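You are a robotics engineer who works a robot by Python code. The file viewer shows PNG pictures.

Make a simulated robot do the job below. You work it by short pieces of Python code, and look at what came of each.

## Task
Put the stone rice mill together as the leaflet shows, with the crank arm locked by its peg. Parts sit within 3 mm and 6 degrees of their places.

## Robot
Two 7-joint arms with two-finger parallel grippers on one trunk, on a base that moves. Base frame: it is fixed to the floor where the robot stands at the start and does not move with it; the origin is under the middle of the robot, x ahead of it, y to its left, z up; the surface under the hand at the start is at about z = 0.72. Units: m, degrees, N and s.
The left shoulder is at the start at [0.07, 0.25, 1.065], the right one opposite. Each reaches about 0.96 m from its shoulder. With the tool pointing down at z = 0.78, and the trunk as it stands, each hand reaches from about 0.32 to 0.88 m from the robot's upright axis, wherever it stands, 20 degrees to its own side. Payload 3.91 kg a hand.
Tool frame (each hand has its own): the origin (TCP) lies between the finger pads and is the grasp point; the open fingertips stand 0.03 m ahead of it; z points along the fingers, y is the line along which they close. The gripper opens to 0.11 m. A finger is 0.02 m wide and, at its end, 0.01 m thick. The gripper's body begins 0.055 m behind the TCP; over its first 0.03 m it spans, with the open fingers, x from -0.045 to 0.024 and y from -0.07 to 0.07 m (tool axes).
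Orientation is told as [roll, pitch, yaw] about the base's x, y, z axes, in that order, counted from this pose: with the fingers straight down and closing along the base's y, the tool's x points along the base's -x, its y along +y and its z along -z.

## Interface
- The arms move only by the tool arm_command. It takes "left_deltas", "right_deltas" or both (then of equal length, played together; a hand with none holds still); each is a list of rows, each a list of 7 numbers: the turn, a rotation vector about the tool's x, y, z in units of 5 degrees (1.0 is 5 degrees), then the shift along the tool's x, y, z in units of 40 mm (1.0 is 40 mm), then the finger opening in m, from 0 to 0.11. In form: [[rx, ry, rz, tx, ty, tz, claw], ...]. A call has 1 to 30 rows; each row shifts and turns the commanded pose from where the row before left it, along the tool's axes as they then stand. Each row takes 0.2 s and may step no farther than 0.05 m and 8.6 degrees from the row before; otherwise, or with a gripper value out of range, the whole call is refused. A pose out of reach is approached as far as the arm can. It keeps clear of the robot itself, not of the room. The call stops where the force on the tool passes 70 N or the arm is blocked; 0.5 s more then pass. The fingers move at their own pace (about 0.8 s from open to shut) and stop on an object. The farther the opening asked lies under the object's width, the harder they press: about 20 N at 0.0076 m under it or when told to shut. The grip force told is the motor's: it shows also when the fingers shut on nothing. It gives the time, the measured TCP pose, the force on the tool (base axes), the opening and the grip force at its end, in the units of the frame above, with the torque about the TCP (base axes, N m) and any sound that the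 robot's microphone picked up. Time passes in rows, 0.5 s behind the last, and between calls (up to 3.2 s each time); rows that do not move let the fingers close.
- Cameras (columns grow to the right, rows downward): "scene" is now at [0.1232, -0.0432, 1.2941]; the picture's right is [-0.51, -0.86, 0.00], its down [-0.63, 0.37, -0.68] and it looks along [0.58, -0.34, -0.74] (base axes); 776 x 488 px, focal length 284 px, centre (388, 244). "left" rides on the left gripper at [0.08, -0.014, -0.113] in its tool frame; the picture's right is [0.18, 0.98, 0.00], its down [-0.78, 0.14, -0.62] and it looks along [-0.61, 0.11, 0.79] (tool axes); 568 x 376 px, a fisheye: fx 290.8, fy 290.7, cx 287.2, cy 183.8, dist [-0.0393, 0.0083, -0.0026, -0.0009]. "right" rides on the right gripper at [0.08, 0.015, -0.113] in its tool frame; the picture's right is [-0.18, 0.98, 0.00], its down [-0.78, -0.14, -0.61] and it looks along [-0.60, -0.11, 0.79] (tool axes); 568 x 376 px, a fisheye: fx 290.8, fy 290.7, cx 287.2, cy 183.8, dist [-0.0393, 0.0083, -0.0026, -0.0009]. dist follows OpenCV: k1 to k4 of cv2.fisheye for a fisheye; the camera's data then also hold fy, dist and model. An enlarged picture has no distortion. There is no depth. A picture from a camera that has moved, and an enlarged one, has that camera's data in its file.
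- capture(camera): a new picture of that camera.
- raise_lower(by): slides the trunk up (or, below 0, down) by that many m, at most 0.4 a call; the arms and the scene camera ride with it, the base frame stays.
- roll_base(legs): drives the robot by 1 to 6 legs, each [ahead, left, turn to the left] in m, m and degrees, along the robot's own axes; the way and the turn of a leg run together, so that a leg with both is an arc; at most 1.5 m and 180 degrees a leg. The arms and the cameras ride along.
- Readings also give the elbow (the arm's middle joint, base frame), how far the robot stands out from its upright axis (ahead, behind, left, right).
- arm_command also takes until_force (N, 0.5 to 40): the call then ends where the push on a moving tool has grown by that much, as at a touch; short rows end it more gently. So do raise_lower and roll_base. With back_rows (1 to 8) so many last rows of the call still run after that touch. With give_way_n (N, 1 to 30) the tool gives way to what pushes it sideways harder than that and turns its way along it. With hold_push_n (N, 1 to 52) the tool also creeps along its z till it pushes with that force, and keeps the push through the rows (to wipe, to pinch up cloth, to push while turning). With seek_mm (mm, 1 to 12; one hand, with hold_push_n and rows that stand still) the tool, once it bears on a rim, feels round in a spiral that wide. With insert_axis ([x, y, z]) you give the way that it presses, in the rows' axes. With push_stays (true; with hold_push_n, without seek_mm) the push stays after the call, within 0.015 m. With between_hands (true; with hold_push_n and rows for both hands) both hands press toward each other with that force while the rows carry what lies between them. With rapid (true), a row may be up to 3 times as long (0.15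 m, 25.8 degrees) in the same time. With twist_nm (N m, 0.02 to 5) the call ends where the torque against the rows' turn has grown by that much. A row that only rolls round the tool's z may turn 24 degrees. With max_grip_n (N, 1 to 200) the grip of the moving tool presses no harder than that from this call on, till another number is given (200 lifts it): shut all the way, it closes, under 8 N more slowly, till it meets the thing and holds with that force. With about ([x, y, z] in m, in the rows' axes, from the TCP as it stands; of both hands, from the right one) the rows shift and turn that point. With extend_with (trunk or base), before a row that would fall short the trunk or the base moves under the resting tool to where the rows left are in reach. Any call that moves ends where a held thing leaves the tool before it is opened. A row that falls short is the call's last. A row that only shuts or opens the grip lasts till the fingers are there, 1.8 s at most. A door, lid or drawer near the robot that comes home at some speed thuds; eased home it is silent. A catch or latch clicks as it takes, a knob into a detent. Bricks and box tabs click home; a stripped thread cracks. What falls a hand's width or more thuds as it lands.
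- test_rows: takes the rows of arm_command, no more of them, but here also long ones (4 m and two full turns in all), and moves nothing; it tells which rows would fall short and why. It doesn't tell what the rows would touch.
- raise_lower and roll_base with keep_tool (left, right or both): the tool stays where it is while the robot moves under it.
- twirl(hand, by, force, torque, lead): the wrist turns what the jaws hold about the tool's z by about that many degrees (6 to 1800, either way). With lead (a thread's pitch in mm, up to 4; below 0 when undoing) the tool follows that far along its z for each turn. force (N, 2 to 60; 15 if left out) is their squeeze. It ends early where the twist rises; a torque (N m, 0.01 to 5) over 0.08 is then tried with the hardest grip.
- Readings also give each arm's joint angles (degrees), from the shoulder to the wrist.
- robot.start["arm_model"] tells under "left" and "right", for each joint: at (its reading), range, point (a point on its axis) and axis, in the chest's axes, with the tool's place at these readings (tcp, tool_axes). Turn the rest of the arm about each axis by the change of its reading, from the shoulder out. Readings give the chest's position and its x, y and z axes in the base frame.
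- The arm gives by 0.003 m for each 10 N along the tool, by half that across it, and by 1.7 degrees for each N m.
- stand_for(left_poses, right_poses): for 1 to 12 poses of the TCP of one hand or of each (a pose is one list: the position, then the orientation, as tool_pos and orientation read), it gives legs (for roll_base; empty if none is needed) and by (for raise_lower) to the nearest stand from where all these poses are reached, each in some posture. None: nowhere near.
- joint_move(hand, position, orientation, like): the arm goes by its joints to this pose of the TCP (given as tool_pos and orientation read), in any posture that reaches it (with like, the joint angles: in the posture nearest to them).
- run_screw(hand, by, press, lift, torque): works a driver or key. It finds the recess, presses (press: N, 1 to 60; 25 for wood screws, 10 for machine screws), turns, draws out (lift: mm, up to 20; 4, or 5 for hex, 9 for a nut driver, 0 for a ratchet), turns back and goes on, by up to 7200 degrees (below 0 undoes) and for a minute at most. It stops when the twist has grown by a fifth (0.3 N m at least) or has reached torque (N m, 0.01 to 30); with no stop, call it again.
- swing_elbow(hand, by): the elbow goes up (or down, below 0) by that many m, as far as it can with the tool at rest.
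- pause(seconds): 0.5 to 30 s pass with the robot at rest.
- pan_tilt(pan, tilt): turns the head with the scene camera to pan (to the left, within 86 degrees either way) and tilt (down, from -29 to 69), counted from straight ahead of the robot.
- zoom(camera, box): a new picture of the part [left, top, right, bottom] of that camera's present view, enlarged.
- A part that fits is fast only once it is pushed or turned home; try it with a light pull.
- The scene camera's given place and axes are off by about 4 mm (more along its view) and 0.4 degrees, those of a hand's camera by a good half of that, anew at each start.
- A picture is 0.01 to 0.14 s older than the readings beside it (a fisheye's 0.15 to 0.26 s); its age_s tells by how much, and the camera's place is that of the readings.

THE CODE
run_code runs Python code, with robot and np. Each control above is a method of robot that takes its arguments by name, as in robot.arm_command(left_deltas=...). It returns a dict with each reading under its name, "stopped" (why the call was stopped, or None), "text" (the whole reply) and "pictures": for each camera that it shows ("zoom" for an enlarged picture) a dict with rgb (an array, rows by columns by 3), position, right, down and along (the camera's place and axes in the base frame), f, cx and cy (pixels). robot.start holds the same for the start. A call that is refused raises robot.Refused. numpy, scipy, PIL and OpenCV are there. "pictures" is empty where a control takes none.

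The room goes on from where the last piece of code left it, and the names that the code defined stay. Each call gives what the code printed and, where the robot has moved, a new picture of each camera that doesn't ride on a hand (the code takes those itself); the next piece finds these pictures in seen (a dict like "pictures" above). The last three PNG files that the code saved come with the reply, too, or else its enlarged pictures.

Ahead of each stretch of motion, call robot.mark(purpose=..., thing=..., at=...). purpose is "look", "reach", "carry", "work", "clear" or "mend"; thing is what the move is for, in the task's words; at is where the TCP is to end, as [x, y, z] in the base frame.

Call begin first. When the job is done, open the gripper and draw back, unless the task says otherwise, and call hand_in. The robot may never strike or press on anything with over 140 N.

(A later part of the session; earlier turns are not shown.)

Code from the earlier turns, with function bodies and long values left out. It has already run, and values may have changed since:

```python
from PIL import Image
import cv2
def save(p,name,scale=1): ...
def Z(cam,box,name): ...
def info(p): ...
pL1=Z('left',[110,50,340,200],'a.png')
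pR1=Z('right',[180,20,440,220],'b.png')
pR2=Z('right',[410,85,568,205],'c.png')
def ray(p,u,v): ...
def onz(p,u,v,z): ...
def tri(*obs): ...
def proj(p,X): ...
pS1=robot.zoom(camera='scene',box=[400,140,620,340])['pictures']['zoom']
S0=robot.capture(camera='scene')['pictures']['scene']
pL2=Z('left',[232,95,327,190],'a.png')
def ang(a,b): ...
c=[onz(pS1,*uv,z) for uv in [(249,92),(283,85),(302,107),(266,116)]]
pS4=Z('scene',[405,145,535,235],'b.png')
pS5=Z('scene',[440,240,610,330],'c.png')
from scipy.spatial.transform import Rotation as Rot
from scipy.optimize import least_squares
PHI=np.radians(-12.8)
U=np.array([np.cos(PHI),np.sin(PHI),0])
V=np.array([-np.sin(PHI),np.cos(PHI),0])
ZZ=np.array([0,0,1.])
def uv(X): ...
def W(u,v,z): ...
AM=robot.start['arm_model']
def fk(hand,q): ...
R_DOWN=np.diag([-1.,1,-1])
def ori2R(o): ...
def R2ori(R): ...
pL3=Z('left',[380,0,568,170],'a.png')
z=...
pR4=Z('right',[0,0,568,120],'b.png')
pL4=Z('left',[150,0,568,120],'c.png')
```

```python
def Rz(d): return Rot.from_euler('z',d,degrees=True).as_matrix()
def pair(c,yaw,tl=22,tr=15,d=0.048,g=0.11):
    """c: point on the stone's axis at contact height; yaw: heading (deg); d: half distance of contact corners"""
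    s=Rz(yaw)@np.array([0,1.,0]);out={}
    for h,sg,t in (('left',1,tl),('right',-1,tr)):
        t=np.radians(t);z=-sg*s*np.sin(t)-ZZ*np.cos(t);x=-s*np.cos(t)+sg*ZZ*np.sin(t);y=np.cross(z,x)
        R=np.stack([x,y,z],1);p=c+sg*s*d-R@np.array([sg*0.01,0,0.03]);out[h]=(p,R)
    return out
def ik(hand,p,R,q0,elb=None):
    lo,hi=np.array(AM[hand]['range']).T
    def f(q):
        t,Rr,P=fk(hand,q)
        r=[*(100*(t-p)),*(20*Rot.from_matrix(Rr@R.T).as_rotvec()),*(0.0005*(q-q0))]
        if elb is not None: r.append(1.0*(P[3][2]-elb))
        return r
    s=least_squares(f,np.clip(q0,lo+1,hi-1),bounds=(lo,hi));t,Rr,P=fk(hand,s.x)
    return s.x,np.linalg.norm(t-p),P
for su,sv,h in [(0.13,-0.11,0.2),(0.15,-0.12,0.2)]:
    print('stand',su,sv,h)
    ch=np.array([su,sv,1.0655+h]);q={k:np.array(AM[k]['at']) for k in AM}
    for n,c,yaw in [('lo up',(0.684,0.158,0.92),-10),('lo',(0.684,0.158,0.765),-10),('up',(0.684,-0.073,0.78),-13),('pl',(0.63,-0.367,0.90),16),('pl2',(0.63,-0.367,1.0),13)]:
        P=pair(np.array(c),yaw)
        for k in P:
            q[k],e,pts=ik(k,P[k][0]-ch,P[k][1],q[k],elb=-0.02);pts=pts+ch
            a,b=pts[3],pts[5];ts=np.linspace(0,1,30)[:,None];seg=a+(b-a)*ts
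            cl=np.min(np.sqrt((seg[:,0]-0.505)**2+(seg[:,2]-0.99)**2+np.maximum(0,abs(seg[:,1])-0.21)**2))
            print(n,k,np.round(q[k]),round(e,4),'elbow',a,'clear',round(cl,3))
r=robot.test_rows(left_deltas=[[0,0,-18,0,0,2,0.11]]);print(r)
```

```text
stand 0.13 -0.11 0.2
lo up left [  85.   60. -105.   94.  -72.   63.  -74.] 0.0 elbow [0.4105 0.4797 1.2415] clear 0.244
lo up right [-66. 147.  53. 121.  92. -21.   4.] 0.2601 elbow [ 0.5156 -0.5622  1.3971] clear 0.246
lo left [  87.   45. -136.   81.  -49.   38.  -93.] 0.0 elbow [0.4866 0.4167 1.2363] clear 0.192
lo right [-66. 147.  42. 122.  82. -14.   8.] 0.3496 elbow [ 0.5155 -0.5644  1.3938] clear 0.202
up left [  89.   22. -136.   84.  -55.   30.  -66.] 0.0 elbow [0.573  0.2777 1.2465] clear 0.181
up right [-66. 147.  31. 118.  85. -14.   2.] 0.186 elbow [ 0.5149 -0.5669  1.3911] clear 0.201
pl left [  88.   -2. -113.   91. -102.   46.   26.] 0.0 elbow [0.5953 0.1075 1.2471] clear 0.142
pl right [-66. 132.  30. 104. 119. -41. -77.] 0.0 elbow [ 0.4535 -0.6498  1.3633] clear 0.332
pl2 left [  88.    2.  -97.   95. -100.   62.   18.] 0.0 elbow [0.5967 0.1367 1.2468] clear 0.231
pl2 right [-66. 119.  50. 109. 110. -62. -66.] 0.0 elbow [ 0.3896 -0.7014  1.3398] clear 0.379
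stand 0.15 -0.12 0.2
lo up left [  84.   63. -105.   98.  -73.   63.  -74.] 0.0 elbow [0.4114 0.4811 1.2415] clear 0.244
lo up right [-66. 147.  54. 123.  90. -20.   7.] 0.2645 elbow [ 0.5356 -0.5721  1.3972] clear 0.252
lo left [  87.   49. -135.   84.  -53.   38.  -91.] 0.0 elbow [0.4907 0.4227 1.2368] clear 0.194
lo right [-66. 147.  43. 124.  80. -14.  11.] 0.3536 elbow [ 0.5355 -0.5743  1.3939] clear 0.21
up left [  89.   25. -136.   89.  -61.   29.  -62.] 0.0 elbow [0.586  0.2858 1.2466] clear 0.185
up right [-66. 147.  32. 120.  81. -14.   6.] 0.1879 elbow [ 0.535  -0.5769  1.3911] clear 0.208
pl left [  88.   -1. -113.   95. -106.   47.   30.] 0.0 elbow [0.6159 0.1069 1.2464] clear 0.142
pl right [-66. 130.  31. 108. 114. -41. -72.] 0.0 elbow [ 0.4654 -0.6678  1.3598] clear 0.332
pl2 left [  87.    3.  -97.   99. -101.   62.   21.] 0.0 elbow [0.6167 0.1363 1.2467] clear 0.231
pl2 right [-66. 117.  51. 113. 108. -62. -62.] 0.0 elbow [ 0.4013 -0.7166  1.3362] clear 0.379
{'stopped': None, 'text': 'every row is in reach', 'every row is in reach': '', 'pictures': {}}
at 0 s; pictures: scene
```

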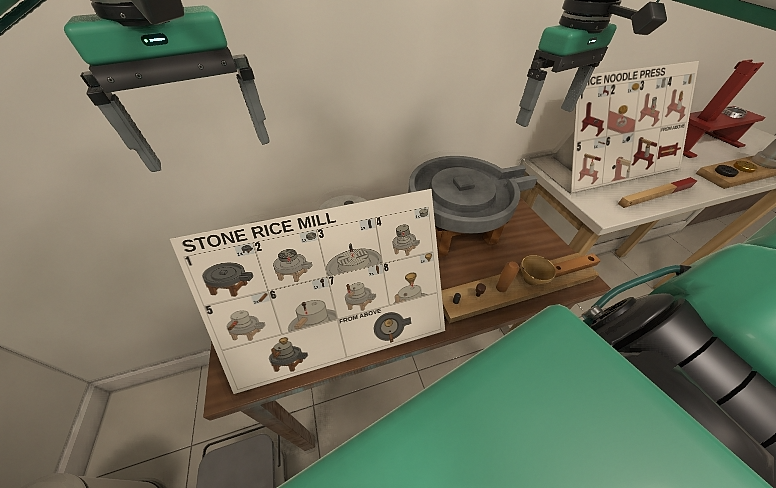

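```python
for su,sv,h in [(0.13,-0.11,0.2)]:
    ch=np.array([su,sv,1.0655+h]);q={'right':np.array([88,0,115,60,90,-50,0.])}
    for n,c,yaw in [('lo up',(0.684,0.158,0.92),-10),('lo',(0.684,0.158,0.765),-10),('up',(0.684,-0.073,0.78),-13),('pl',(0.63,-0.367,0.90),16),('pl2',(0.63,-0.367,1.0),13)]:
        P=pair(np.array(c),yaw)
        for k in ['right']:
            q[k],e,pts=ik(k,P[k][0]-ch,P[k][1],q[k],elb=-0.04);pts=pts+ch
            a,b=pts[3],pts[5];ts=np.linspace(0,1,30)[:,None];seg=a+(b-a)*ts
            cl=np.min(np.sqrt((seg[:,0]-0.505)**2+(seg[:,2]-0.99)**2+np.maximum(0,abs(seg[:,1])-0.21)**2))
            print(n,k,np.round(q[k]),round(e,4),'elbow',a,'clear',round(cl,3))
    for tgt in [(0.62,-0.05,1.12),(0.62,-0.3,1.12),(0.68,0.05,1.0)]:
        P=pair(np.array(tgt),-10)['right']
        qg,e,pts=ik('right',np.array(tgt)-ch,P[1],np.array([88,10,110,80,90,-60,-20.]),elb=0.0);print(tgt,np.round(qg),e)
        q0=np.array(AM['right']['at'])
        for s in np.linspace(0,1,7):
            t,R,pts=fk('right',q0+(qg-q0)*s);print('  ',round(s,2),t+ch,R[:,2],'elb',pts[3]+ch)
```

```text
lo up right [ 73. -23. 147.   2.  66.  89. 112.] 0.1386 elbow [ 0.5486 -0.2119  1.1427] clear 0.159
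lo right [ 59. -23. 147.   2.  61.  70. 104.] 0.1038 elbow [ 0.5095 -0.2121  1.0632] clear 0.066
up right [ 62. -19.  84.   2. 102.  87. 114.] 0.1118 elbow [ 0.5391 -0.2499  1.089 ] clear 0.108
pl right [105. -23. 136. 104.  84.  64.   1.] 0.0 elbow [ 0.561  -0.2144  1.3509] clear 0.294
pl2 right [119. -23. 137. 109.  73.  66.   7.] 0.0 elbow [ 0.5297 -0.2139  1.4363] clear 0.363
(0.62, -0.05, 1.12) [  83.  -23.  147.    2.  164. -115.  -66.] 0.2972869050691691
   0.0 [ 0.5486 -0.6537  1.3032] [ 0.0056 -0.0027 -1.    ] elb [ 0.1901 -0.725   1.4269]
   0.17 [ 0.5415 -0.6963  1.4484] [ 0.5306  0.5518 -0.6435] elb [ 0.2083 -0.758   1.2854]
   0.33 [ 0.4516 -0.821   1.4744] [0.5551 0.807  0.2018] elb [ 0.2836 -0.7344  1.1606]
   0.5 [ 0.4299 -0.9251  1.3155] [0.028  0.4932 0.8695] elb [ 0.3949 -0.6552  1.0851]
   0.67 [ 0.5675 -0.8696  1.091 ] [-0.5405 -0.2101  0.8147] elb [ 0.5048 -0.5288  1.0758]
   0.83 [ 0.775  -0.6025  0.9864] [-0.6123 -0.7763  0.1499] elb [ 0.5716 -0.3727  1.1261]
   1.0 [ 0.8611 -0.2155  1.0665] [-0.2192 -0.7999 -0.5587] elb [ 0.5648 -0.2118  1.2064]
(0.62, -0.3, 1.12) [137. -23. 147. 116.  71.  72.  34.] 0.05302907506642575
   0.0 [ 0.5486 -0.6537  1.3032] [ 0.0056 -0.0027 -1.    ] elb [ 0.1901 -0.725   1.4269]
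   0.17 [ 0.5588 -0.6084  1.5542] [ 0.8986  0.3689 -0.2377] elb [ 0.2053 -0.758   1.287 ]
   0.33 [ 0.2806 -0.7063  1.7175] [0.3682 0.2662 0.8908] elb [ 0.3122 -0.7344  1.1926]
   0.5 [ 0.0479 -0.8891  1.4928] [-0.6671 -0.3453  0.6601] elb [ 0.4558 -0.655   1.1947]
   0.67 [ 0.2022 -0.9216  1.127 ] [-0.6305 -0.6257 -0.4594] elb [ 0.5583 -0.5284  1.293 ]
   0.83 [ 0.5285 -0.6879  1.0155] [ 0.0107 -0.1363 -0.9906] elb [ 0.5613 -0.3722  1.4319]
   1.0 [ 0.6293 -0.3522  1.1206] [ 0.0009  0.4593 -0.8883] elb [ 0.4619 -0.2112  1.5285]
(0.68, 0.05, 1.0) [ 71. -23. 147.   2. 164. -87. -46.] 0.33722397534369586
   0.0 [ 0.5486 -0.6537  1.3032] [ 0.0056 -0.0027 -1.    ] elb [ 0.1901 -0.725   1.4269]
   0.17 [ 0.5597 -0.6959  1.4461] [ 0.5691  0.5537 -0.6079] elb [ 0.2089 -0.758   1.2849]
   0.33 [ 0.476  -0.8364  1.4808] [0.621  0.7261 0.2953] elb [ 0.2756 -0.7345  1.1546]
   0.5 [ 0.4382 -0.9686  1.3072] [0.1464 0.2644 0.9533] elb [ 0.3738 -0.6552  1.0646]
   0.67 [ 0.5559 -0.9272  1.0222] [-0.3221 -0.513   0.7957] elb [ 0.4738 -0.5289  1.0331]
   0.83 [ 0.7669 -0.6364  0.839 ] [-0.3004 -0.9538  0.0099] elb [ 0.54   -0.3728  1.0605]
   1.0 [ 0.8821 -0.194   0.8843] [ 0.086  -0.6851 -0.7234] elb [ 0.5431 -0.2119  1.128 ]
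at 0 s; pictures: none, as the robot has not moved
```

```python
for su,sv,h in [(0.13,-0.11,0.2)]:
    ch=np.array([su,sv,1.0655+h]);q={'right':np.array([88,0,-115,60,100,-50,0.])}
    for n,c,yaw in [('lo up',(0.684,0.158,0.92),-10),('lo',(0.684,0.158,0.765),-10),('up',(0.684,-0.073,0.78),-13),('pl',(0.63,-0.367,0.90),16),('pl2',(0.63,-0.367,1.0),13)]:
        P=pair(np.array(c),yaw)
        for k in ['right']:
            q[k],e,pts=ik(k,P[k][0]-ch,P[k][1],q[k],elb=-0.06);pts=pts+ch
            a,b=pts[3],pts[5];ts=np.linspace(0,1,30)[:,None];seg=a+(b-a)*ts
            cl=np.min(np.sqrt((seg[:,0]-0.505)**2+(seg[:,2]-0.99)**2+np.maximum(0,abs(seg[:,1])-0.21)**2))
            print(n,k,np.round(q[k]),round(e,4),'elbow',a,'clear',round(cl,3))
    for tgt in [(0.62,-0.05,1.12),(0.62,-0.3,1.12),(0.68,0.05,1.0)]:
        P=pair(np.array(tgt),-10)['right']
        qg,e,pts=ik('right',np.array(tgt)-ch,P[1],np.array([88,10,-110,80,100,-60,-20.]),elb=0.0);print(tgt,np.round(qg),e)
        q0=np.array(AM['right']['at'])
        for s in np.linspace(0,1,7):
            t,R,pts=fk('right',q0+(qg-q0)*s);print('  ',round(s,2),t+ch,R[:,2],'elb',pts[3]+ch)
```

```text
lo up right [  82.   -4. -101.   76.   84.  -63.    1.] 0.0 elbow [ 0.59   -0.3095  1.2078] clear 0.212
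lo right [  82.  -16. -131.   61.  105.  -37.   -6.] 0.0 elbow [ 0.572  -0.2353  1.1989] clear 0.141
up right [  83.   19. -124.   92.   80.  -39.    1.] 0.0 elbow [ 0.5759 -0.4729  1.2077] clear 0.146
pl right [ 74.  63. -93. 104.  93. -69. -68.] 0.0 elbow [ 0.3877 -0.7056  1.2105] clear 0.332
pl2 right [ 69.  66. -73. 109.  95. -83. -61.] 0.0 elbow [ 0.3699 -0.7145  1.2086] clear 0.379
(0.62, -0.05, 1.12) [ 90.  19. -84. 107.  89. -81.   9.] 2.8930652583433347e-07
   0.0 [ 0.5486 -0.6537  1.3032] [ 0.0056 -0.0027 -1.    ] elb [ 0.1901 -0.725   1.4269]
   0.17 [ 0.5635 -0.6551  1.2099] [ 0.0502  0.213  -0.9758] elb [ 0.1963 -0.7551  1.3189]
   0.33 [ 0.6093 -0.5854  1.1332] [ 0.0516  0.3874 -0.9205] elb [ 0.251  -0.7526  1.2241]
   0.5 [ 0.6599 -0.461   1.0972] [ 0.0095  0.4877 -0.873 ] elb [ 0.3406 -0.7179  1.1653]
   0.67 [ 0.6842 -0.3097  1.0995] [-0.0424  0.4945 -0.8681] elb [ 0.4422 -0.6544  1.1554]
   0.83 [ 0.6673 -0.1635  1.1164] [-0.0475  0.4092 -0.9112] elb [ 0.53   -0.568   1.1938]
   1.0 [ 0.62 -0.05  1.12] [ 0.0449  0.2549 -0.9659] elb [ 0.5824 -0.4661  1.2676]
(0.62, -0.3, 1.12) [ 90.  55. -84. 121.  97. -81. -15.] 3.5390346546777064e-07
   0.0 [ 0.5486 -0.6537  1.3032] [ 0.0056 -0.0027 -1.    ] elb [ 0.1901 -0.725   1.4269]
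   0.17 [ 0.5457 -0.6572  1.237 ] [ 0.0393  0.1276 -0.9911] elb [ 0.1799 -0.7477  1.3577]
   0.33 [ 0.5639 -0.6203  1.1776] [ 0.0564  0.245  -0.9679] elb [ 0.2005 -0.7577  1.2929]
   0.5 [ 0.5923 -0.5513  1.1378] [ 0.0534  0.3289 -0.9429] elb [ 0.2472 -0.7548  1.2447]
   0.67 [ 0.6166 -0.464   1.1203] [ 0.0377  0.3633 -0.9309] elb [ 0.3109 -0.7394  1.2222]
   0.83 [ 0.6262 -0.3749  1.1181] [ 0.0274  0.3391 -0.9404] elb [ 0.3797 -0.7125  1.2302]
   1.0 [ 0.62 -0.3   1.12] [ 0.0449  0.2549 -0.9659] elb [ 0.4409 -0.6755  1.2682]
(0.68, 0.05, 1.0) [  90.    2. -103.   84.   92.  -62.    1.] 1.3456217943659154e-07
   0.0 [ 0.5486 -0.6537  1.3032] [ 0.0056 -0.0027 -1.    ] elb [ 0.1901 -0.725   1.4269]
   0.17 [ 0.5807 -0.6665  1.1814] [ 0.0708  0.2857 -0.9557] elb [ 0.2039 -0.7571  1.3001]
   0.33 [ 0.6474 -0.5819  1.0734] [ 0.0628  0.5    -0.8638] elb [ 0.2739 -0.7439  1.1919]
   0.5 [ 0.7132 -0.4218  1.0156] [-0.016   0.6052 -0.7959] elb [ 0.3797 -0.6876  1.131 ]
   0.67 [ 0.7393 -0.2323  1.0046] [-0.1046  0.5846 -0.8046] elb [ 0.4891 -0.5956  1.1304]
   0.83 [ 0.718  -0.064   1.0082] [-0.1085  0.4511 -0.8859] elb [ 0.5693 -0.4793  1.1831]
   1.0 [0.68 0.05 1.  ] [ 0.0449  0.2549 -0.9659] elb [ 0.5973 -0.352   1.2662]
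at 0 s; pictures: none, as the robot has not moved
```

```python
pR5=Z('right',[290,0,430,10],'a.png');print(info(pR5))
pR6=Z('right',[150,0,320,10],'b.png');print(info(pR6))
pS6=Z('scene',[440,245,570,327],'c.png');print(info(pS6))
```

```text
{'position': [0.3453, -0.5336, 1.2098], 'right': [0.1792, 0.9838, 0.0024], 'down': [0.7764, -0.1429, 0.6137], 'along': [0.6042, -0.1082, -0.7894], 'f': 879.1, 'cx': -9.9, 'cy': 960.5, 'age_s': 0.228}
{'position': [0.3453, -0.5336, 1.2098], 'right': [0.1792, 0.9838, 0.0024], 'down': [0.7764, -0.1429, 0.6137], 'along': [0.6042, -0.1082, -0.7894], 'f': 748.0, 'cx': 467.5, 'cy': 858.0, 'age_s': 0.228}
{'position': [0.1232, -0.0432, 1.2941], 'right': [-0.5085, -0.8611, 0.0], 'down': [-0.6347, 0.3748, -0.6758], 'along': [0.5819, -0.3436, -0.7371], 'f': 1690.9, 'cx': -308.3, 'cy': -6.0, 'age_s': 0.026}
at 0 s; pictures: a.png, b.png, c.png
```

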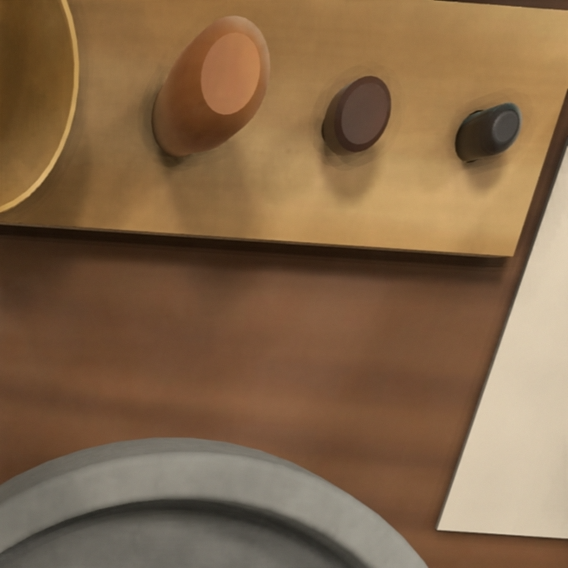

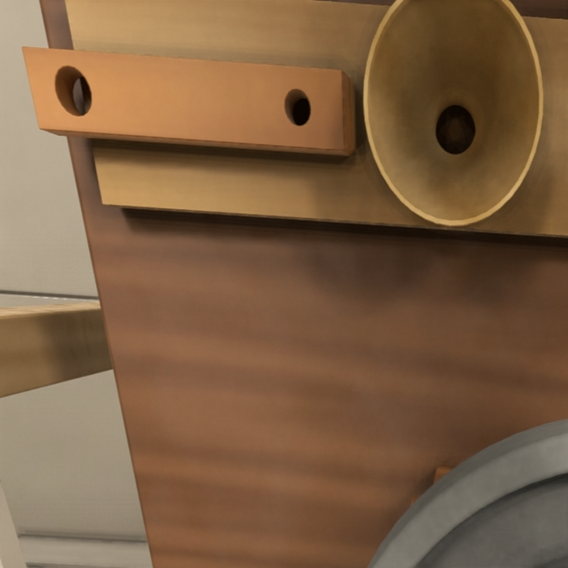

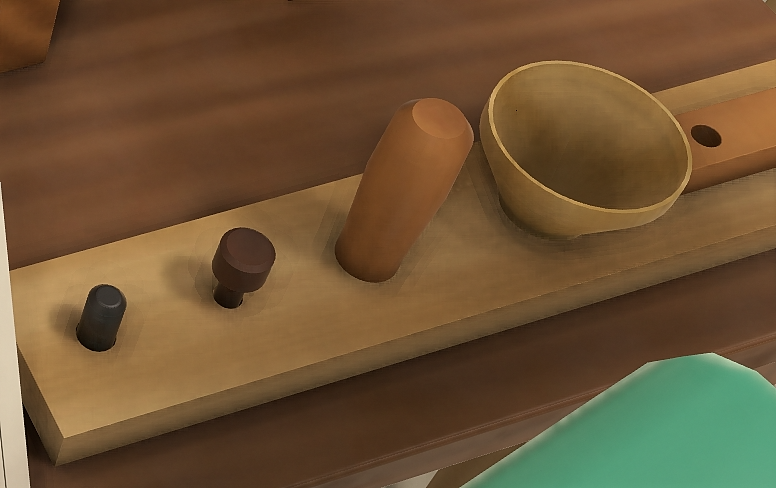

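```python
M={}
for n,a,b in [('pin top',(pR5,505,125),(pS6,107,296)),('peg top',(pR5,365,113),(pS6,247,249)),('handle top',(pR5,230,73),(pS6,438,118)),('arm hole in',(pR6,298,108),(pS6,706,135)),('arm hole out',(pR6,73,90),(pS5,689,123)),('rack corner',(pR6,103,205),(pS5,629,98)),('arm corner',(pR6,38,128),(pS5,698,100)),('arm corner2',(pR6,22,47),(pS5,733,132))]:
    X,e=tri(a,b);M[n]=X;print(n,X,uv(X),e)
print('arm inner end',[uv(onz(pR6,*px,M['arm hole in'][2])) for px in [(341,70),(343,149)]])
print('rack',[uv(onz(pS6,*px,0.745)) for px in [(64,437),(97,336),(229,296),(367,256)]])
```

```text
pin top [ 0.3346 -0.3408  0.7703] [ 0.4018 -0.2582  0.7703] [0.0016, 0.0016]
peg top [ 0.322  -0.3937  0.777 ] [ 0.4012 -0.3126  0.777 ] [0.0022, 0.0022]
handle top [ 0.3082 -0.4525  0.8307] [ 0.4008 -0.3729  0.8307] [0.0021, 0.0021]
arm hole in [ 0.2748 -0.5943  0.765 ] [ 0.3996 -0.5186  0.765 ] [0.0027, 0.0027]
arm hole out [ 0.2529 -0.6854  0.765 ] [ 0.3985 -0.6123  0.765 ] [0.0026, 0.0026]
rack corner [ 0.2862 -0.6973  0.7452] [ 0.4336 -0.6165  0.7452] [0.003, 0.003]
arm corner [ 0.2607 -0.7064  0.7634] [ 0.4107 -0.6311  0.7634] [0.0025, 0.0025]
arm corner2 [ 0.2376 -0.7     0.7645] [ 0.3867 -0.63    0.7645] [0.0027, 0.0027]
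arm inner end [array([ 0.3897, -0.498 ,  0.765 ]), array([ 0.4137, -0.4986,  0.765 ])]
rack [array([ 0.3655, -0.2292,  0.745 ]), array([ 0.399 , -0.2592,  0.745 ]), array([ 0.3994, -0.3148,  0.745 ]), array([ 0.3991, -0.3747,  0.745 ])]
at 0 s; pictures: none, as the robot has not moved
```

```python
def show(r,keys=('stopped','time','left_tool_pos','left_orientation','left_ft_force','left_moment','left_finger_gap','left_finger_force','left_joint angles','left_elbow','right_tool_pos','right_orientation','right_ft_force','right_moment','right_finger_gap','right_finger_force','right_joint angles','right_elbow')):
    global last; last=r
    print(r['text'])
robot.mark(purpose='reach',thing='lower stone: a stand from which both hands reach the stones and the mill',at=[0.58,-0.26,1.34])
r=robot.raise_lower(by=0.2);print(r['stopped'],r['chest position'])
r=robot.roll_base(legs=[[0.108,-0.13,-12.8]]);print(r['stopped'],r['robot x, y, heading'])
r=robot.pan_tilt(pan=-8,tilt=58);show(r)
```

```text
None [0.0038, -0.0024, 1.2619]
None [0.0943, -0.1431, -13.3]
time: 6.3
left_tool_pos: [0.5749, -0.2768, 1.3425]
left_orientation: [0.1, 0.1, -13.4]
left_ft_force: [0.4, -0.9, 0.2]
left_moment: [0.0, -0.01, 0.01]
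left_finger_gap: 0.1099
left_finger_force: 0.1
left_joint angles: [104.6, 11.6, -66.6, 90.3, -74.0, 115.5, -94.6]
left_elbow: [0.6036, 0.057, 1.3707]
right_tool_pos: [0.3793, -0.7741, 1.2973]
right_orientation: [0.0, 0.1, -13.3]
right_ft_force: [-0.4, -0.1, 0.0]
right_moment: [-0.02, -0.03, -0.02]
right_finger_gap: 0.1101
right_finger_force: 0.1
right_joint angles: [9.3, 113.3, 5.5, 102.8, 116.1, -98.8, 14.1]
right_elbow: [0.0132, -0.7598, 1.4201]
trunk travel left (down, up): [-0.697, 0.243]
robot x, y, heading: [0.0943, -0.1429, -13.3]
stands out: [0.546, 0.29, 0.385, 0.697]
chest position: [0.095, -0.1462, 1.2629]
chest axes: [[0.9733, -0.2296, -0.0031], [0.2297, 0.9733, 0.0018], [0.0026, -0.0025, 1.0]]
head pan, tilt: [-8.1, 58.0]
at 6 s; pictures: scene
```

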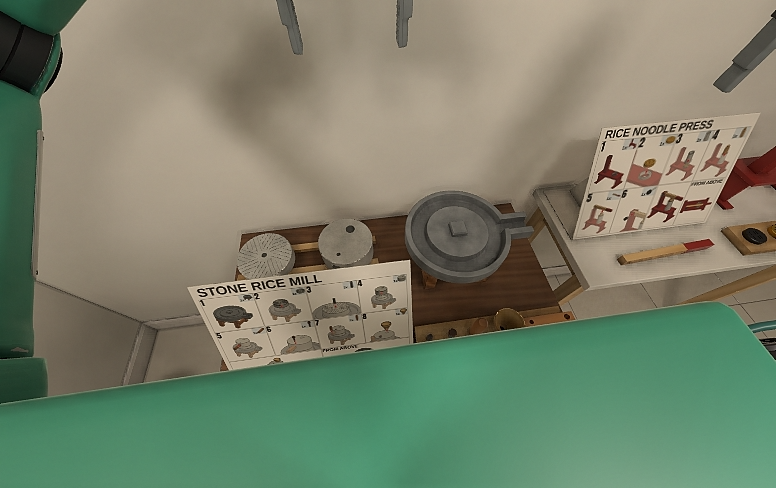

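```python
pS7=Z('scene',[230,200,385,297],'a.png');print(info(pS7))
pS8=Z('scene',[390,180,550,290],'b.png')
L1=robot.capture(camera='left')['pictures']['left'];save(L1,'c.png',1.5)
```

```text
{'position': [0.2089, -0.1834, 1.4776], 'right': [-0.3643, -0.9313, -0.0014], 'down': [-0.7909, 0.3101, -0.5276], 'along': [0.4917, -0.1911, -0.8495], 'f': 1422.5, 'cx': 791.0, 'cy': 221.5, 'age_s': 0.038}
at 6 s; pictures: a.png, b.png, c.png
```

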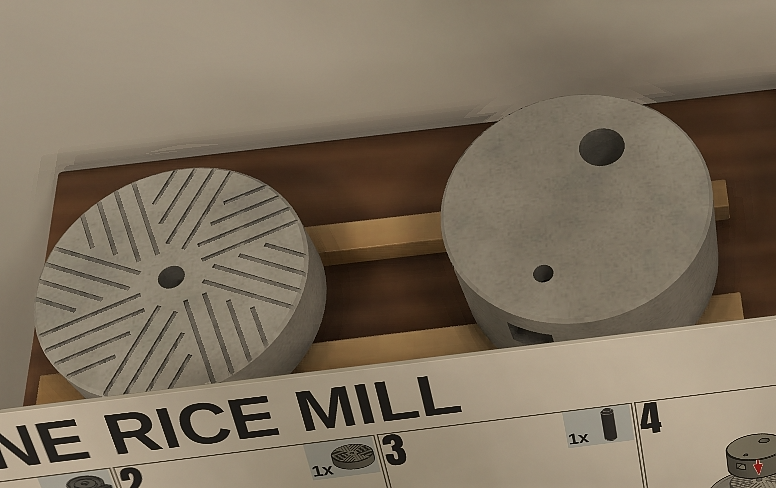

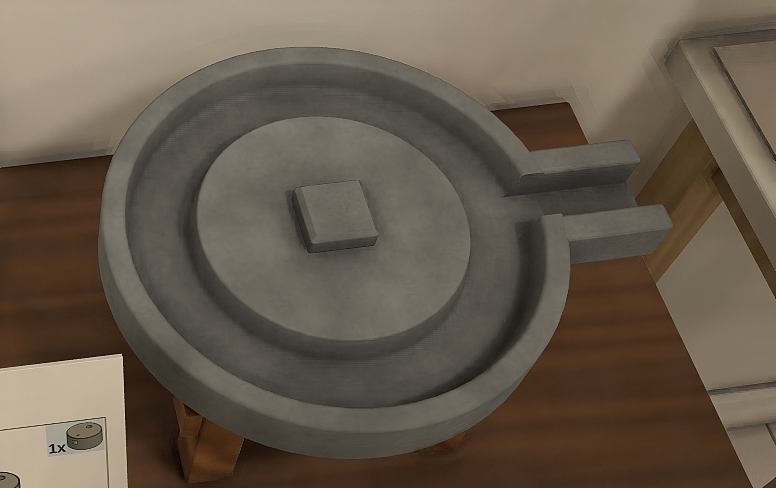

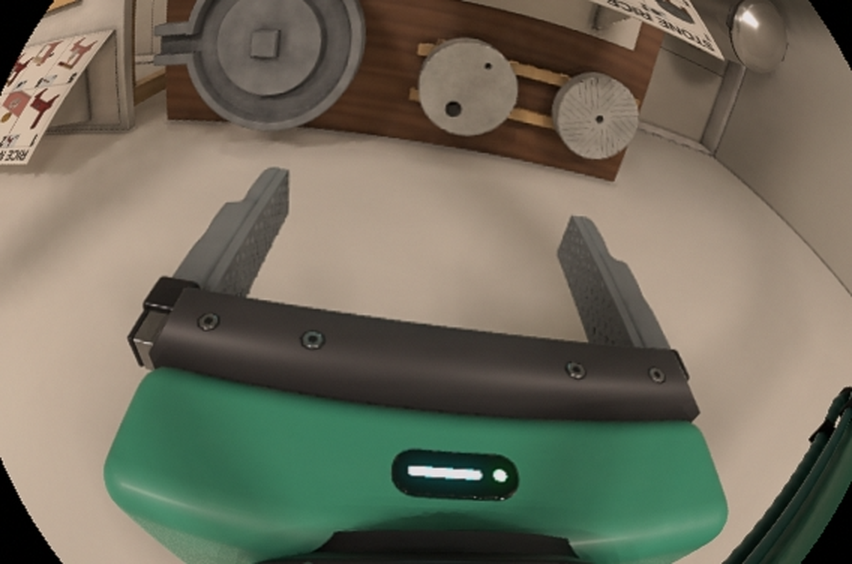

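```python
pL5=Z('left',[270,0,435,130],'a.png');print(info(pL5))
pL6=Z('left',[100,0,255,70],'b.png');print(info(pL6))
R1=robot.capture(camera='right')['pictures']['right'];save(R1,'c.png',1.5)
```

```text
{'position': [0.4928, -0.2737, 1.4557], 'right': [0.0524, 0.9986, 0.0012], 'down': [0.7894, -0.0421, 0.6124], 'along': [0.6116, -0.0312, -0.7905], 'f': 749.8, 'cx': 52.5, 'cy': 674.6, 'age_s': 0.186}
{'position': [0.4928, -0.2737, 1.4557], 'right': [0.0524, 0.9986, 0.0012], 'down': [0.7894, -0.0421, 0.6124], 'along': [0.6116, -0.0312, -0.7905], 'f': 677.1, 'cx': 647.9, 'cy': 743.5, 'age_s': 0.186}
at 6 s; pictures: a.png, b.png, c.png
```

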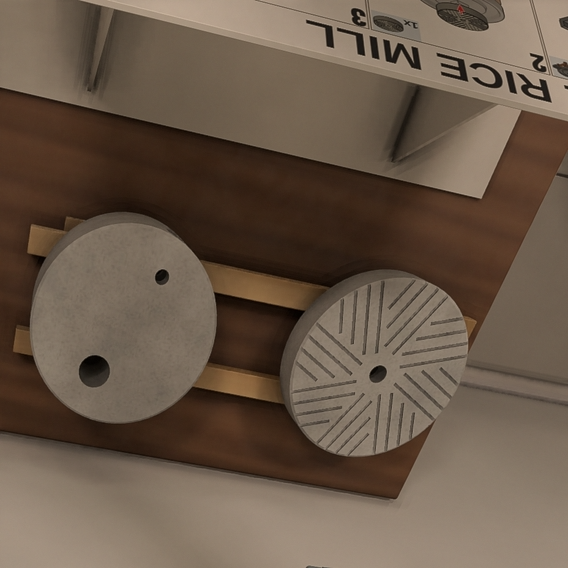

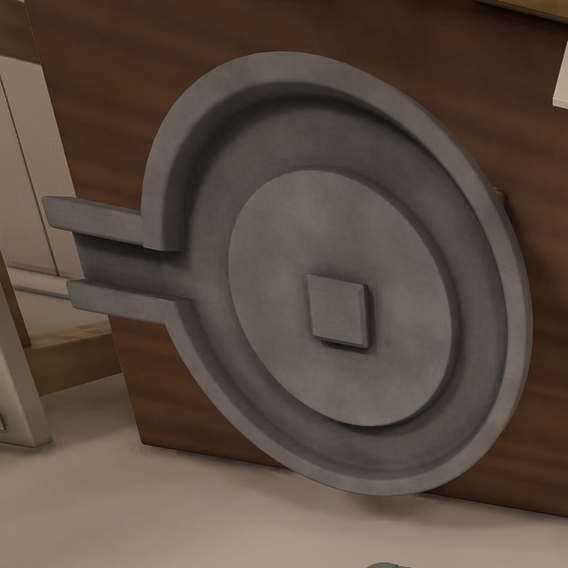

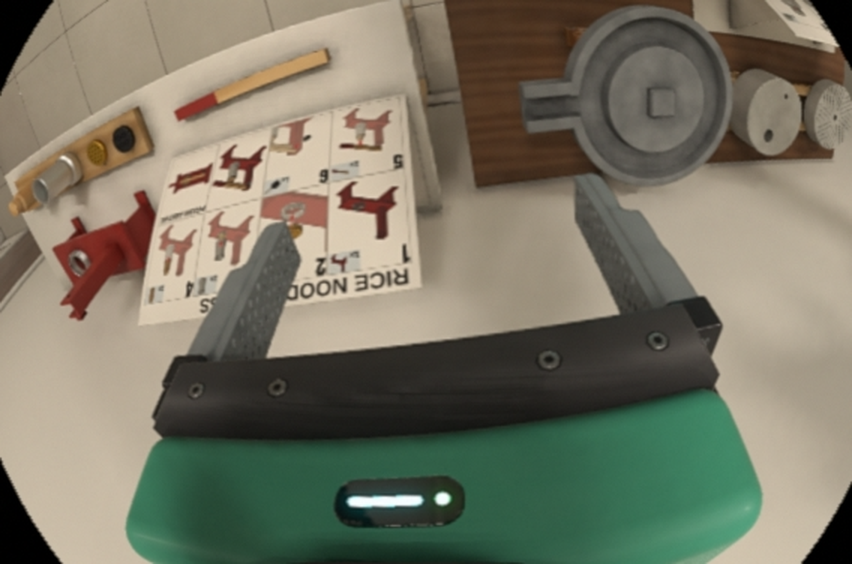

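```python
from scipy.ndimage import map_coordinates, gaussian_filter
pR7=Z('right',[400,0,568,130],'c.png')
print('lower c',tri((pL1,436.5,364.5),(pR2,334,341),(pS7,171,277),(pL5,377.5,374)), tri((pS7,171,277),(pL5,377.5,374)))
print('peg h',tri((pL1,209,246.5),(pR2,190.5,306.5),(pS7,543,273),(pL5,161.5,277)))
print('feed',tri((pL1,149.5,313),(pR2,114,370.5),(pS7,602,146.5),(pL5,94,371)))
print('boss',tri((pS1,276,101),(pR1,316,352),(pS8,338,208),(pL6,335,310)))
def circ(c,R,a): return np.array(c)+R*np.stack([np.cos(a),np.sin(a),0*a],1)
def gray(p,s=0.8): return gaussian_filter(np.asarray(p['rgb']).astype(float),(s,s,0))
def edges(p,c,R,w=5,n=120,thr=2.0,arng=None,sign=0):
    a=np.linspace(0,2*np.pi,n,endpoint=False) if arng is None else np.radians(np.linspace(*arng,n))
    P=proj(p,circ(c,R,a));T=proj(p,circ(c,R,a+0.01))-P;N=np.stack([T[:,1],-T[:,0]],1);N/=np.linalg.norm(N,axis=1)[:,None]
    N*=np.sign(np.sum(N*(proj(p,circ(c,R*1.02,a))-P),1))[:,None]
    G=gray(p);ts=np.arange(-w,w+.01,0.25);out=[];H,Wd=G.shape[:2]
    for i in range(len(a)):
        Tt=T[i]/np.linalg.norm(T[i])
        if not(w+2<P[i,0]<Wd-w-2 and w+2<P[i,1]<H-w-2): continue
        v=0
        for k in (-1.5,0,1.5):
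            xy=P[i]+ts[:,None]*N[i]+k*Tt
            v=v+np.stack([map_coordinates(G[...,j],[xy[:,1],xy[:,0]],order=1) for j in range(3)],1)/3
        d=np.gradient(v,0.25,axis=0)
        g=np.linalg.norm(d,axis=1)/1.732 if sign==0 else sign*d.mean(1)
        j=np.argmax(g)
        if g[j]>thr and 0<j<len(ts)-1: out.append(P[i]+ts[j]*N[i])
    return np.array(out)
def rays(p,E):
    return np.array([ray(p,*e)[1] for e in E])
def cres(p,D,c,R):
    o=np.array(p['position']);X=o+D*((c[2]-o[2])/D[:,2])[:,None]
    return np.hypot(X[:,0]-c[0],X[:,1]-c[1])-R
def fit1(p,c,R,fixR=False,ws=(8,4,2.5),**k):
    c=np.array(c,float)
    for w in ws:
        E=edges(p,c,R,w=w,**k);D=rays(p,E)
        s=least_squares(lambda x:cres(p,D,[x[0],x[1],c[2]],R if fixR else x[2]),[c[0],c[1],R],loss='cauchy',f_scale=0.0003)
        c[:2]=s.x[:2];R=R if fixR else s.x[2]
    return c,R,E,float(np.median(abs(s.fun)))
def draw(p,name,curves=(),pts=(),scale=1.5,crop=None):
    im=cv2.resize(np.asarray(p['rgb']).astype(np.uint8),None,fx=scale,fy=scale,interpolation=cv2.INTER_CUBIC)
    cols=[(255,0,0),(0,255,0),(0,128,255),(255,255,0),(255,0,255),(0,255,255)]
    for i,C in enumerate(curves):
        q=(proj(p,C)+.5)*scale-.5
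        cv2.polylines(im,[np.round(q*16).astype(np.int32)],False,cols[i%6],1,cv2.LINE_AA,4)
    for e in pts: cv2.circle(im,(int((e[0]+.5)*scale),int((e[1]+.5)*scale)),1,(0,255,0),-1)
    Image.fromarray(im).save(name)
AA=np.linspace(0,2*np.pi,100)
for n,p in [('L2',pL2),('R2',pR2),('S7',pS7),('L5',pL5)]:
    print('lower',n,[x for i,x in enumerate(fit1(p,[0.701,0.0,0.784],0.073)) if i!=2])
for n,p in [('L1',pL1),('R2',pR2),('S7',pS7),('L5',pL5)]:
    print('upper',n,[x for i,x in enumerate(fit1(p,[0.647,-0.223,0.814],0.073)) if i!=2])
for n,p in [('R1',pR1),('S4',pS4),('S8',pS8),('L6',pL6)]:
    print('plat',n,[x for i,x in enumerate(fit1(p,[0.532,-0.499,0.870],0.079,ws=(12,6,3),thr=1)) if i!=2])
```

```text
lower c (array([ 0.7002, -0.0025,  0.7873]), [0.0028, 0.0033, 0.001, 0.0023]) (array([ 0.6965, -0.0053,  0.793 ]), [0.0006, 0.0006])
peg h (array([ 0.6095, -0.1952,  0.8161]), [0.0024, 0.002, 0.0016, 0.0016])
feed (array([ 0.6761, -0.2487,  0.8161]), [0.0024, 0.0016, 0.0023, 0.0017])
boss (array([ 0.5317, -0.4997,  0.8862]), [0.0017, 0.0008, 0.0027, 0.0018])
lower L2 [array([ 0.6996, -0.0007,  0.784 ]), np.float64(0.07450186626216206), 3.650332648888477e-05]
lower R2 [array([ 0.7043, -0.0005,  0.784 ]), np.float64(0.0753703161029047), 0.00033749182109703985]
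lower S7 [array([ 0.702 , -0.0029,  0.784 ]), np.float64(0.07508310958913082), 1.8912929628731034e-05]
lower L5 [array([ 0.698 , -0.0031,  0.784 ]), np.float64(0.07436575328578991), 0.00017639626723382068]
upper L1 [array([ 0.6457, -0.2226,  0.814 ]), np.float64(0.07424071382503158), 5.2282231854494654e-05]
upper R2 [array([ 0.6493, -0.2248,  0.814 ]), np.float64(0.07535149537839307), 0.00022662757606309314]
upper S7 [array([ 0.6475, -0.2267,  0.814 ]), np.float64(0.07504841821256562), 0.0001137109354473892]
upper L5 [array([ 0.6449, -0.2251,  0.814 ]), np.float64(0.07427271808797452), 0.0001378386696206796]
plat R1 [array([ 0.5353, -0.4998,  0.87  ]), np.float64(0.0788403053190197), 8.123821000659281e-05]
plat S4 [array([ 0.5348, -0.5048,  0.87  ]), np.float64(0.07977528175776093), 0.00019696452476393456]
plat S8 [array([ 0.5348, -0.5034,  0.87  ]), np.float64(0.07924898847302825), 6.739262354436143e-05]
plat L6 [array([ 0.5336, -0.4988,  0.87  ]), np.float64(0.07821233255241468), 5.192129480650898e-05]
at 6 s; pictures: c.png
```

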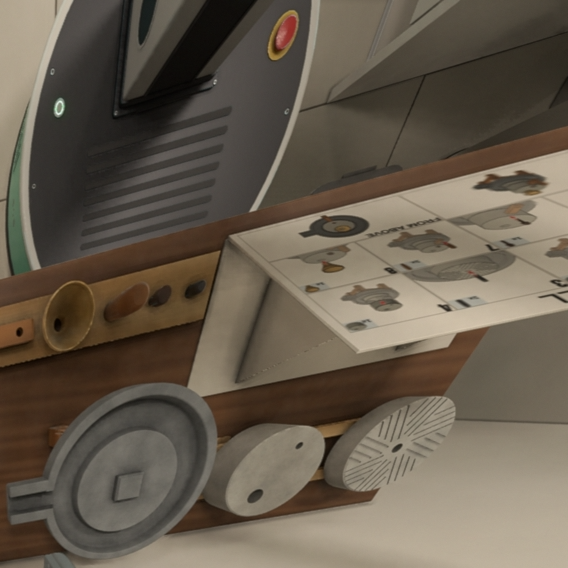

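```python
def oncyl(p,u,v,c,R):
    o,d=ray(p,u,v);e=o[:2]-np.array(c[:2]);a=d[:2]@d[:2];b=2*e@d[:2];cc=e@e-R*R
    t=(-b-np.sqrt(b*b-4*a*cc))/(2*a);return o+t*d
cL=[0.6996,-0.0007];
print('lower top/bot',oncyl(pL2,283,108,cL,0.075),oncyl(pL2,283,62,cL,0.075))
cU=[0.6457,-0.2226]
print('upper top/bot',oncyl(pL1,170,189,cU,0.075),oncyl(pL1,190,166,cU,0.075))
pL7=None
print('mortise',[oncyl(pL1,*px,cU,0.075) for px in [(222,206),(230,198),(255,221),(248,230)]])
print('mortise S',[oncyl(pS7,*px,[0.6475,-0.2267],0.075) for px in [(508,323),(551,334),(514,337)]])
print('batten',[uv(tri(a,b)[0]) for a,b in [((pL1,108,183),(pR2,46,280)),((pL5,13,352),(pS7,726,180))]])
print('rim',[x for i,x in enumerate(fit1(pS8,[0.5348,-0.5034,0.875],0.12,ws=(14,6,3),thr=1)) if i!=2])
print('spout',uv(tri((pS8,672,226),(pL6,42,197))[0]),uv(tri((pS8,629,141),(pL6,72,306))[0]))
draw(pL1,'a.png',[circ([*cU,0.814],0.075,AA),circ([*cU,0.744],0.075,AA),circ([*cL,0.784],0.075,AA),circ([*cL,0.744],0.075,AA)],scale=2)
```

```text
lower top/bot [ 0.6255 -0.0121  0.785 ] [ 0.6256 -0.0129  0.7497]
upper top/bot [ 0.5708 -0.2185  0.8134] [ 0.5708 -0.2263  0.7503]
mortise [array([ 0.5805, -0.1856,  0.8019]), array([ 0.5804, -0.1858,  0.7811]), array([ 0.5954, -0.167 ,  0.7805]), array([ 0.5957, -0.1667,  0.8016])]
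mortise S [array([ 0.5974, -0.1709,  0.7991]), array([ 0.5818, -0.1906,  0.8004]), array([ 0.5968, -0.1714,  0.7833])]
batten [array([ 0.6499, -0.1584,  0.7431]), array([ 0.7262, -0.1623,  0.7513])]
rim [array([ 0.5327, -0.5015,  0.875 ]), np.float64(0.12089522524355091), 0.00017536314822917676]
spout [ 0.5988 -0.5634  0.8711] [ 0.6616 -0.5636  0.8719]
at 6 s; pictures: a.png
```

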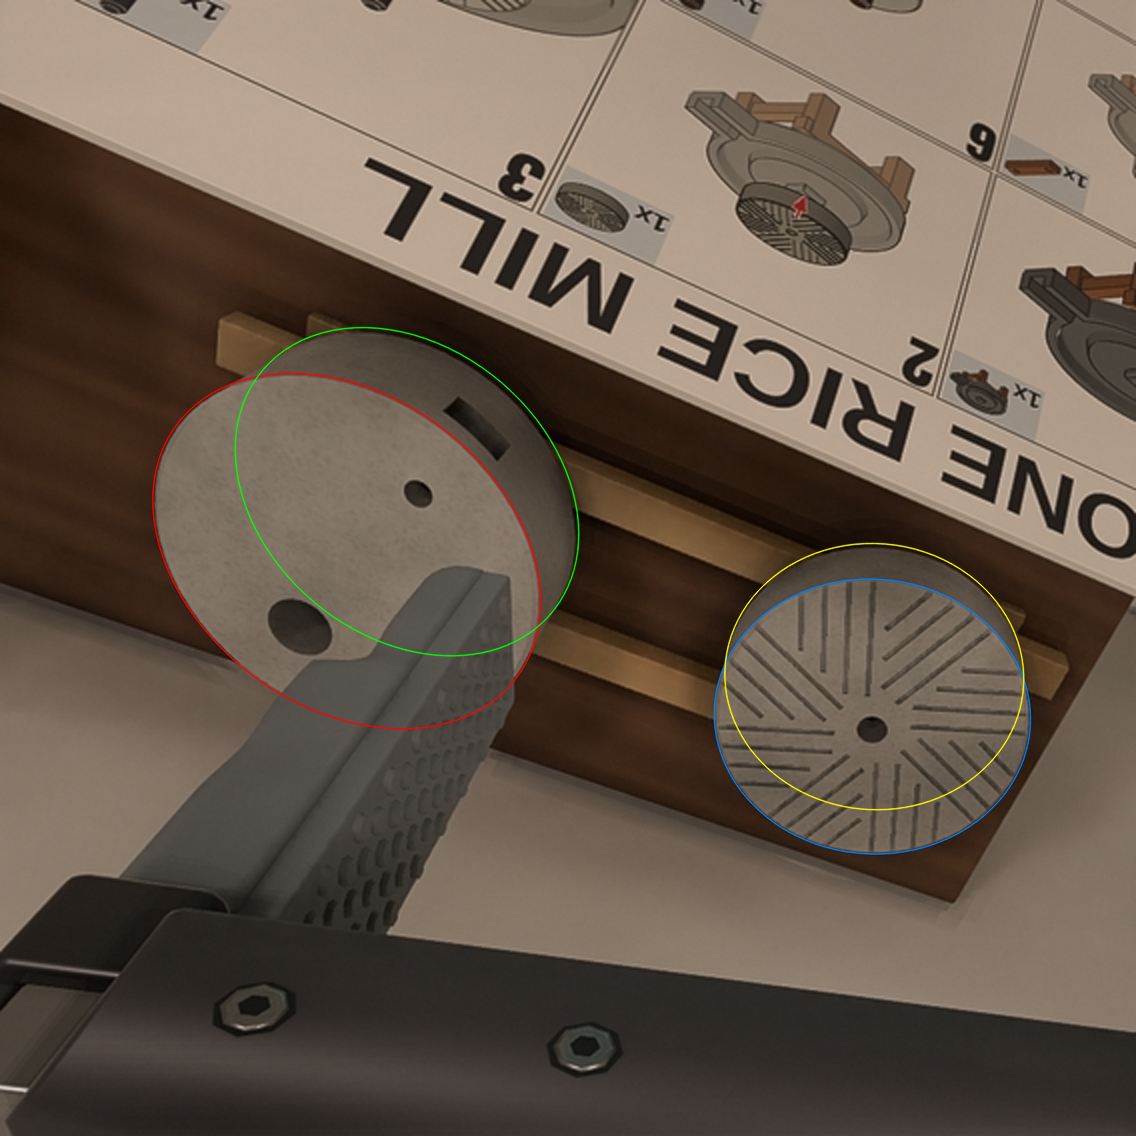

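```python
from scipy.interpolate import CubicSpline, PchipInterpolator
def onx(p,u,v,x):
    o,d=ray(p,u,v);return o+d*(x-o[0])/d[0]
print('housing',onx(S0,65,30,0.477),onx(S0,222,20,0.477), 'cam',[onx(S0,*px,0.33) for px in [(631,22),(667,20),(648,36)]])
def pose(h,r=None):
    r=r or last;return np.array(r[h+'_tool_pos']),ori2R(r[h+'_orientation'])
def path(wps,n=None,vmax=0.04,wmax=7.0,ease=True):
    """smooth path through poses wps=[(p,R),...]; returns poses incl. start"""
    P=np.array([w[0] for w in wps]);R0=wps[0][1]
    rv=np.array([Rot.from_matrix(w[1]@R0.T).as_rotvec() for w in wps])
    seg=[max(np.linalg.norm(P[i+1]-P[i])/vmax,np.degrees(Rot.from_matrix(wps[i+1][1]@wps[i][1].T).magnitude())/wmax,1e-3) for i in range(len(wps)-1)]
    t=np.r_[0,np.cumsum(seg)];f=PchipInterpolator(t,np.c_[P,rv]) if len(wps)>2 else (lambda s:np.c_[P,rv][0]+np.outer(s/t[-1],np.c_[P,rv][1]-np.c_[P,rv][0]))
    s=np.linspace(0,t[-1],600);Y=f(s)
    dr=np.degrees((Rot.from_rotvec(Y[1:,3:])*Rot.from_rotvec(Y[:-1,3:]).inv()).magnitude())
    L=np.r_[0,np.cumsum(np.maximum(np.linalg.norm(np.diff(Y[:,:3],axis=0),axis=1)/vmax,dr/wmax)+1e-9)]
    if n is None: n=int(np.ceil(L[-1]+(2 if ease else 0)))
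    w=np.ones(n)
    if ease and n>=3:
        for i in range(n): w[i]=min(1,(i+1)/3,(n-i)/3)
    Y=f(np.interp(np.r_[0,np.cumsum(w)]/w.sum()*L[-1],L,s))
    return [(y[:3],Rot.from_rotvec(y[3:]).as_matrix()@R0) for y in Y]
def rows(ps,g):
    g=np.broadcast_to(g,(len(ps)-1,));out=[]
    for (p0,R0),(p1,R1),gg in zip(ps[:-1],ps[1:],g):
        out.append([*(np.degrees(Rot.from_matrix(R0.T@R1).as_rotvec())/5),*(R0.T@(p1-p0)/0.04),float(gg)])
    return [[float(x) for x in r] for r in out]
cLo=np.array([0.7005,-0.0025,0.762]);YAW0=-23
HP=pair(cLo+[0,0,0.10],YAW0,d=0.062)
pl,Rl=pose('left')
mid=(HP['left'][0]+np.array([-0.03,-0.03,0.17]),Rot.from_rotvec(0.8*Rot.from_matrix(HP['left'][1]@Rl.T).as_rotvec()).as_matrix()@Rl)
ps=path([(pl,Rl),mid,HP['left']]);print(len(ps));print(np.array([uv(p) for p,R in ps]))
rw=rows(ps,0.11);print(robot.test_rows(left_deltas=rw)['text'])
print(R2ori(HP['left'][1]),R2ori(HP['right'][1]))
```

```text
housing [0.477  0.0331 1.2448] [ 0.477  -0.0781  1.2417] cam [array([ 0.33  , -0.4848,  1.2269]), array([ 0.33  , -0.5699,  1.2216]), array([ 0.33  , -0.5435,  1.2079])]
19
[[ 0.6219 -0.1426  1.3425]
 [ 0.6232 -0.1301  1.3381]
 [ 0.6256 -0.1054  1.3286]
 [ 0.6294 -0.0689  1.3128]
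 [ 0.6332 -0.0334  1.2951]
 [ 0.6371  0.0011  1.2754]
 [ 0.6412  0.0343  1.2537]
 [ 0.6455  0.066   1.2299]
 [ 0.65    0.0959  1.2039]
 [ 0.6549  0.1236  1.1756]
 [ 0.66    0.1488  1.1451]
 [ 0.6657  0.1708  1.1124]
 [ 0.6718  0.1892  1.0776]
 [ 0.6783  0.2034  1.0409]
 [ 0.6839  0.2149  1.0031]
 [ 0.6888  0.224   0.9646]
 [ 0.6935  0.2305  0.9255]
 [ 0.6966  0.2332  0.8992]
 [ 0.6983  0.234   0.8861]]
every row is in reach
[ 0. 22. 67.] [  0. -15.  67.]
at 6 s; pictures: scene
```

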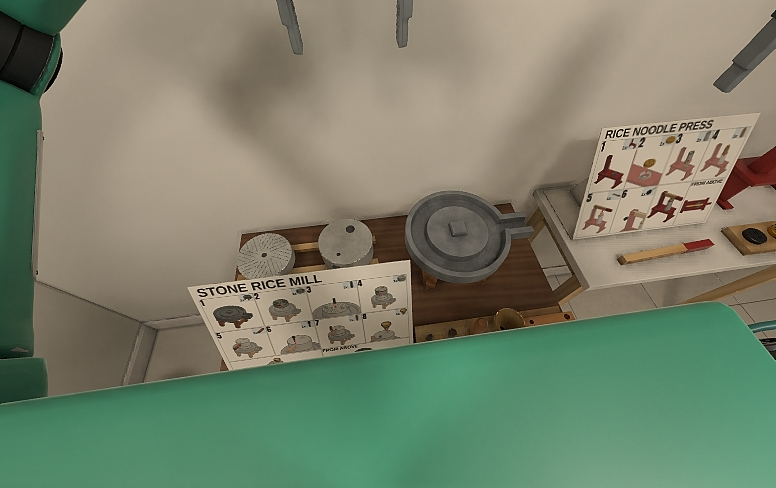

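```python
def brief(r,hands=('left','right')):
    global last; last=r
    print('stopped:',r['stopped'],'t',r['time'],{k:v for k,v in r.items() if k not in robot.start and k not in('pictures',)})
    for h in hands:
        print(h,'uv',uv(np.array(r[h+'_tool_pos'])),'xyz',r[h+'_tool_pos'],'ori',r[h+'_orientation'],'F',r[h+'_ft_force'],'M',r[h+'_moment'],'gap',r[h+'_finger_gap'],r[h+'_finger_force'],'\n   q',r[h+'_joint angles'],'elb',uv(np.array(r[h+'_elbow'])))
robot.mark(purpose='reach',thing='lower stone (left hand)',at=HP['left'][0].tolist())
r=robot.arm_command(left_deltas=rw);brief(r);print('err',pose('left')[0]-HP['left'][0])
if r['stopped'] is None:
    tg=W(0.625,-0.04,1.11)
    robot.mark(purpose='reach',thing='lower stone (right hand)',at=HP['right'][0].tolist())
    r=robot.joint_move(hand='right',position=tg.tolist(),orientation=R2ori(HP['right'][1]).tolist(),like=[90,18,-86,105,89,-80,8]);brief(r)
```

```text
stopped: None t 10.8 {"left joints allow a turn about the tool's z of": [90.0, -250.0]}
left uv [0.6976 0.2355 0.8858] xyz [0.7324, 0.0751, 0.8858] ori [0.0, 22.1, 67.1] F [-0.4, 0.2, 0.4] M [-0.01, 0.04, 0.02] gap 0.1099 0.0 
   q [72.2, 60.4, -94.6, 88.8, -75.8, 63.5, -78.5] elb [0.4002 0.4646 1.1928]
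right uv [ 0.5423 -0.6686  1.2981] xyz [0.3807, -0.7721, 1.2981] ori [0.0, 0.1, -13.3] F [-0.7, 0.4, 0.7] M [0.02, 0.01, 0.04] gap 0.1101 0.0 
   q [9.2, 113.3, 5.5, 102.6, 116.2, -98.9, 13.9] elb [ 0.1812 -0.738   1.4201]
err [-0.0003  0.0016 -0.0003]
stopped: None t 15.9 {}
left uv [0.6965 0.2365 0.8853] xyz [0.7316, 0.0763, 0.8853] ori [0.0, 22.2, 67.1] F [0.9, -0.4, 0.1] M [0.01, -0.02, 0.0] gap 0.1099 0.0 
   q [73.1, 60.6, -95.7, 89.3, -75.5, 63.1, -78.4] elb [0.3989 0.4682 1.198 ]
right uv [ 0.6254 -0.0405  1.1094] xyz [0.6009, -0.1781, 1.1094] ori [0.0, -15.1, 66.7] F [1.4, 0.1, 0.4] M [-0.01, 0.03, -0.02] gap 0.1101 0.1 
   q [89.4, 15.1, -84.2, 103.8, 88.3, -80.7, 8.7] elb [ 0.5807 -0.4557  1.2586]
at 16 s; pictures: scene
```

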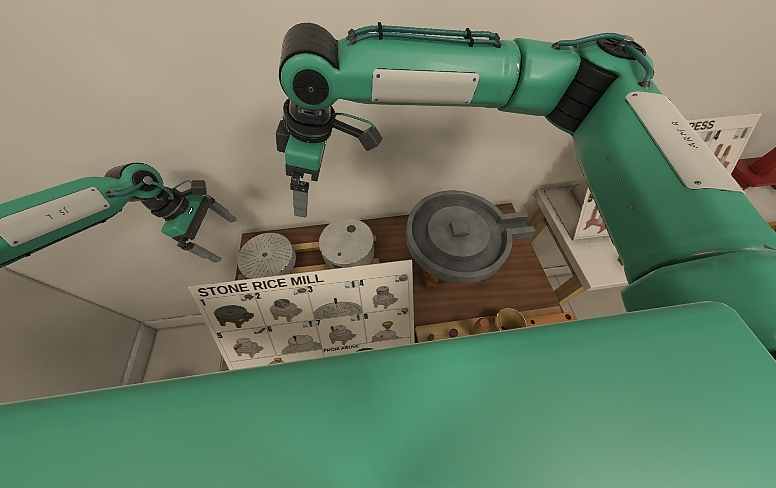

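```python
def cap(c,name=None,scale=1.5):
    p=robot.capture(camera=c)['pictures'][c]
    if name: save(p,name,scale)
    return p
def ZA(cam,X,half,name=None):
    """zoom about world point X with half-size in px"""
    p=cap(cam);u,v=proj(p,X)[0];asp=776/488 if cam=='scene' else 1
    H,Wd=p['rgb'].shape[:2]
    box=[max(0,u-half*asp),max(0,v-half),min(Wd,u+half*asp),min(H,v+half)]
    q=robot.zoom(camera=cam,box=[float(b) for b in box])['pictures']['zoom']
    if name: save(q,name)
    return q
cap('left','a.png');cap('right','b.png')
pR8=ZA('right',[0.69,-0.1,0.8],120,'c.png')
pr,Rr=pose('right')
ps=path([(pr,Rr),(HP['right'][0]+W(-0.008,-0.03,0.1),Rr),HP['right']]);rw=rows(ps,0.11);print(len(rw),robot.test_rows(right_deltas=rw)['text'])
print(pose('left')[0],last['chest position'],last['chest axes'])
```

```text
9 every row is in reach
[0.7316 0.0763 0.8853] [0.0966, -0.1423, 1.2605] [[0.9733, -0.2296, -0.004], [0.2296, 0.9733, -0.0014], [0.0043, 0.0005, 1.0]]
at 16 s; pictures: scene, a.png, b.png, c.png
```

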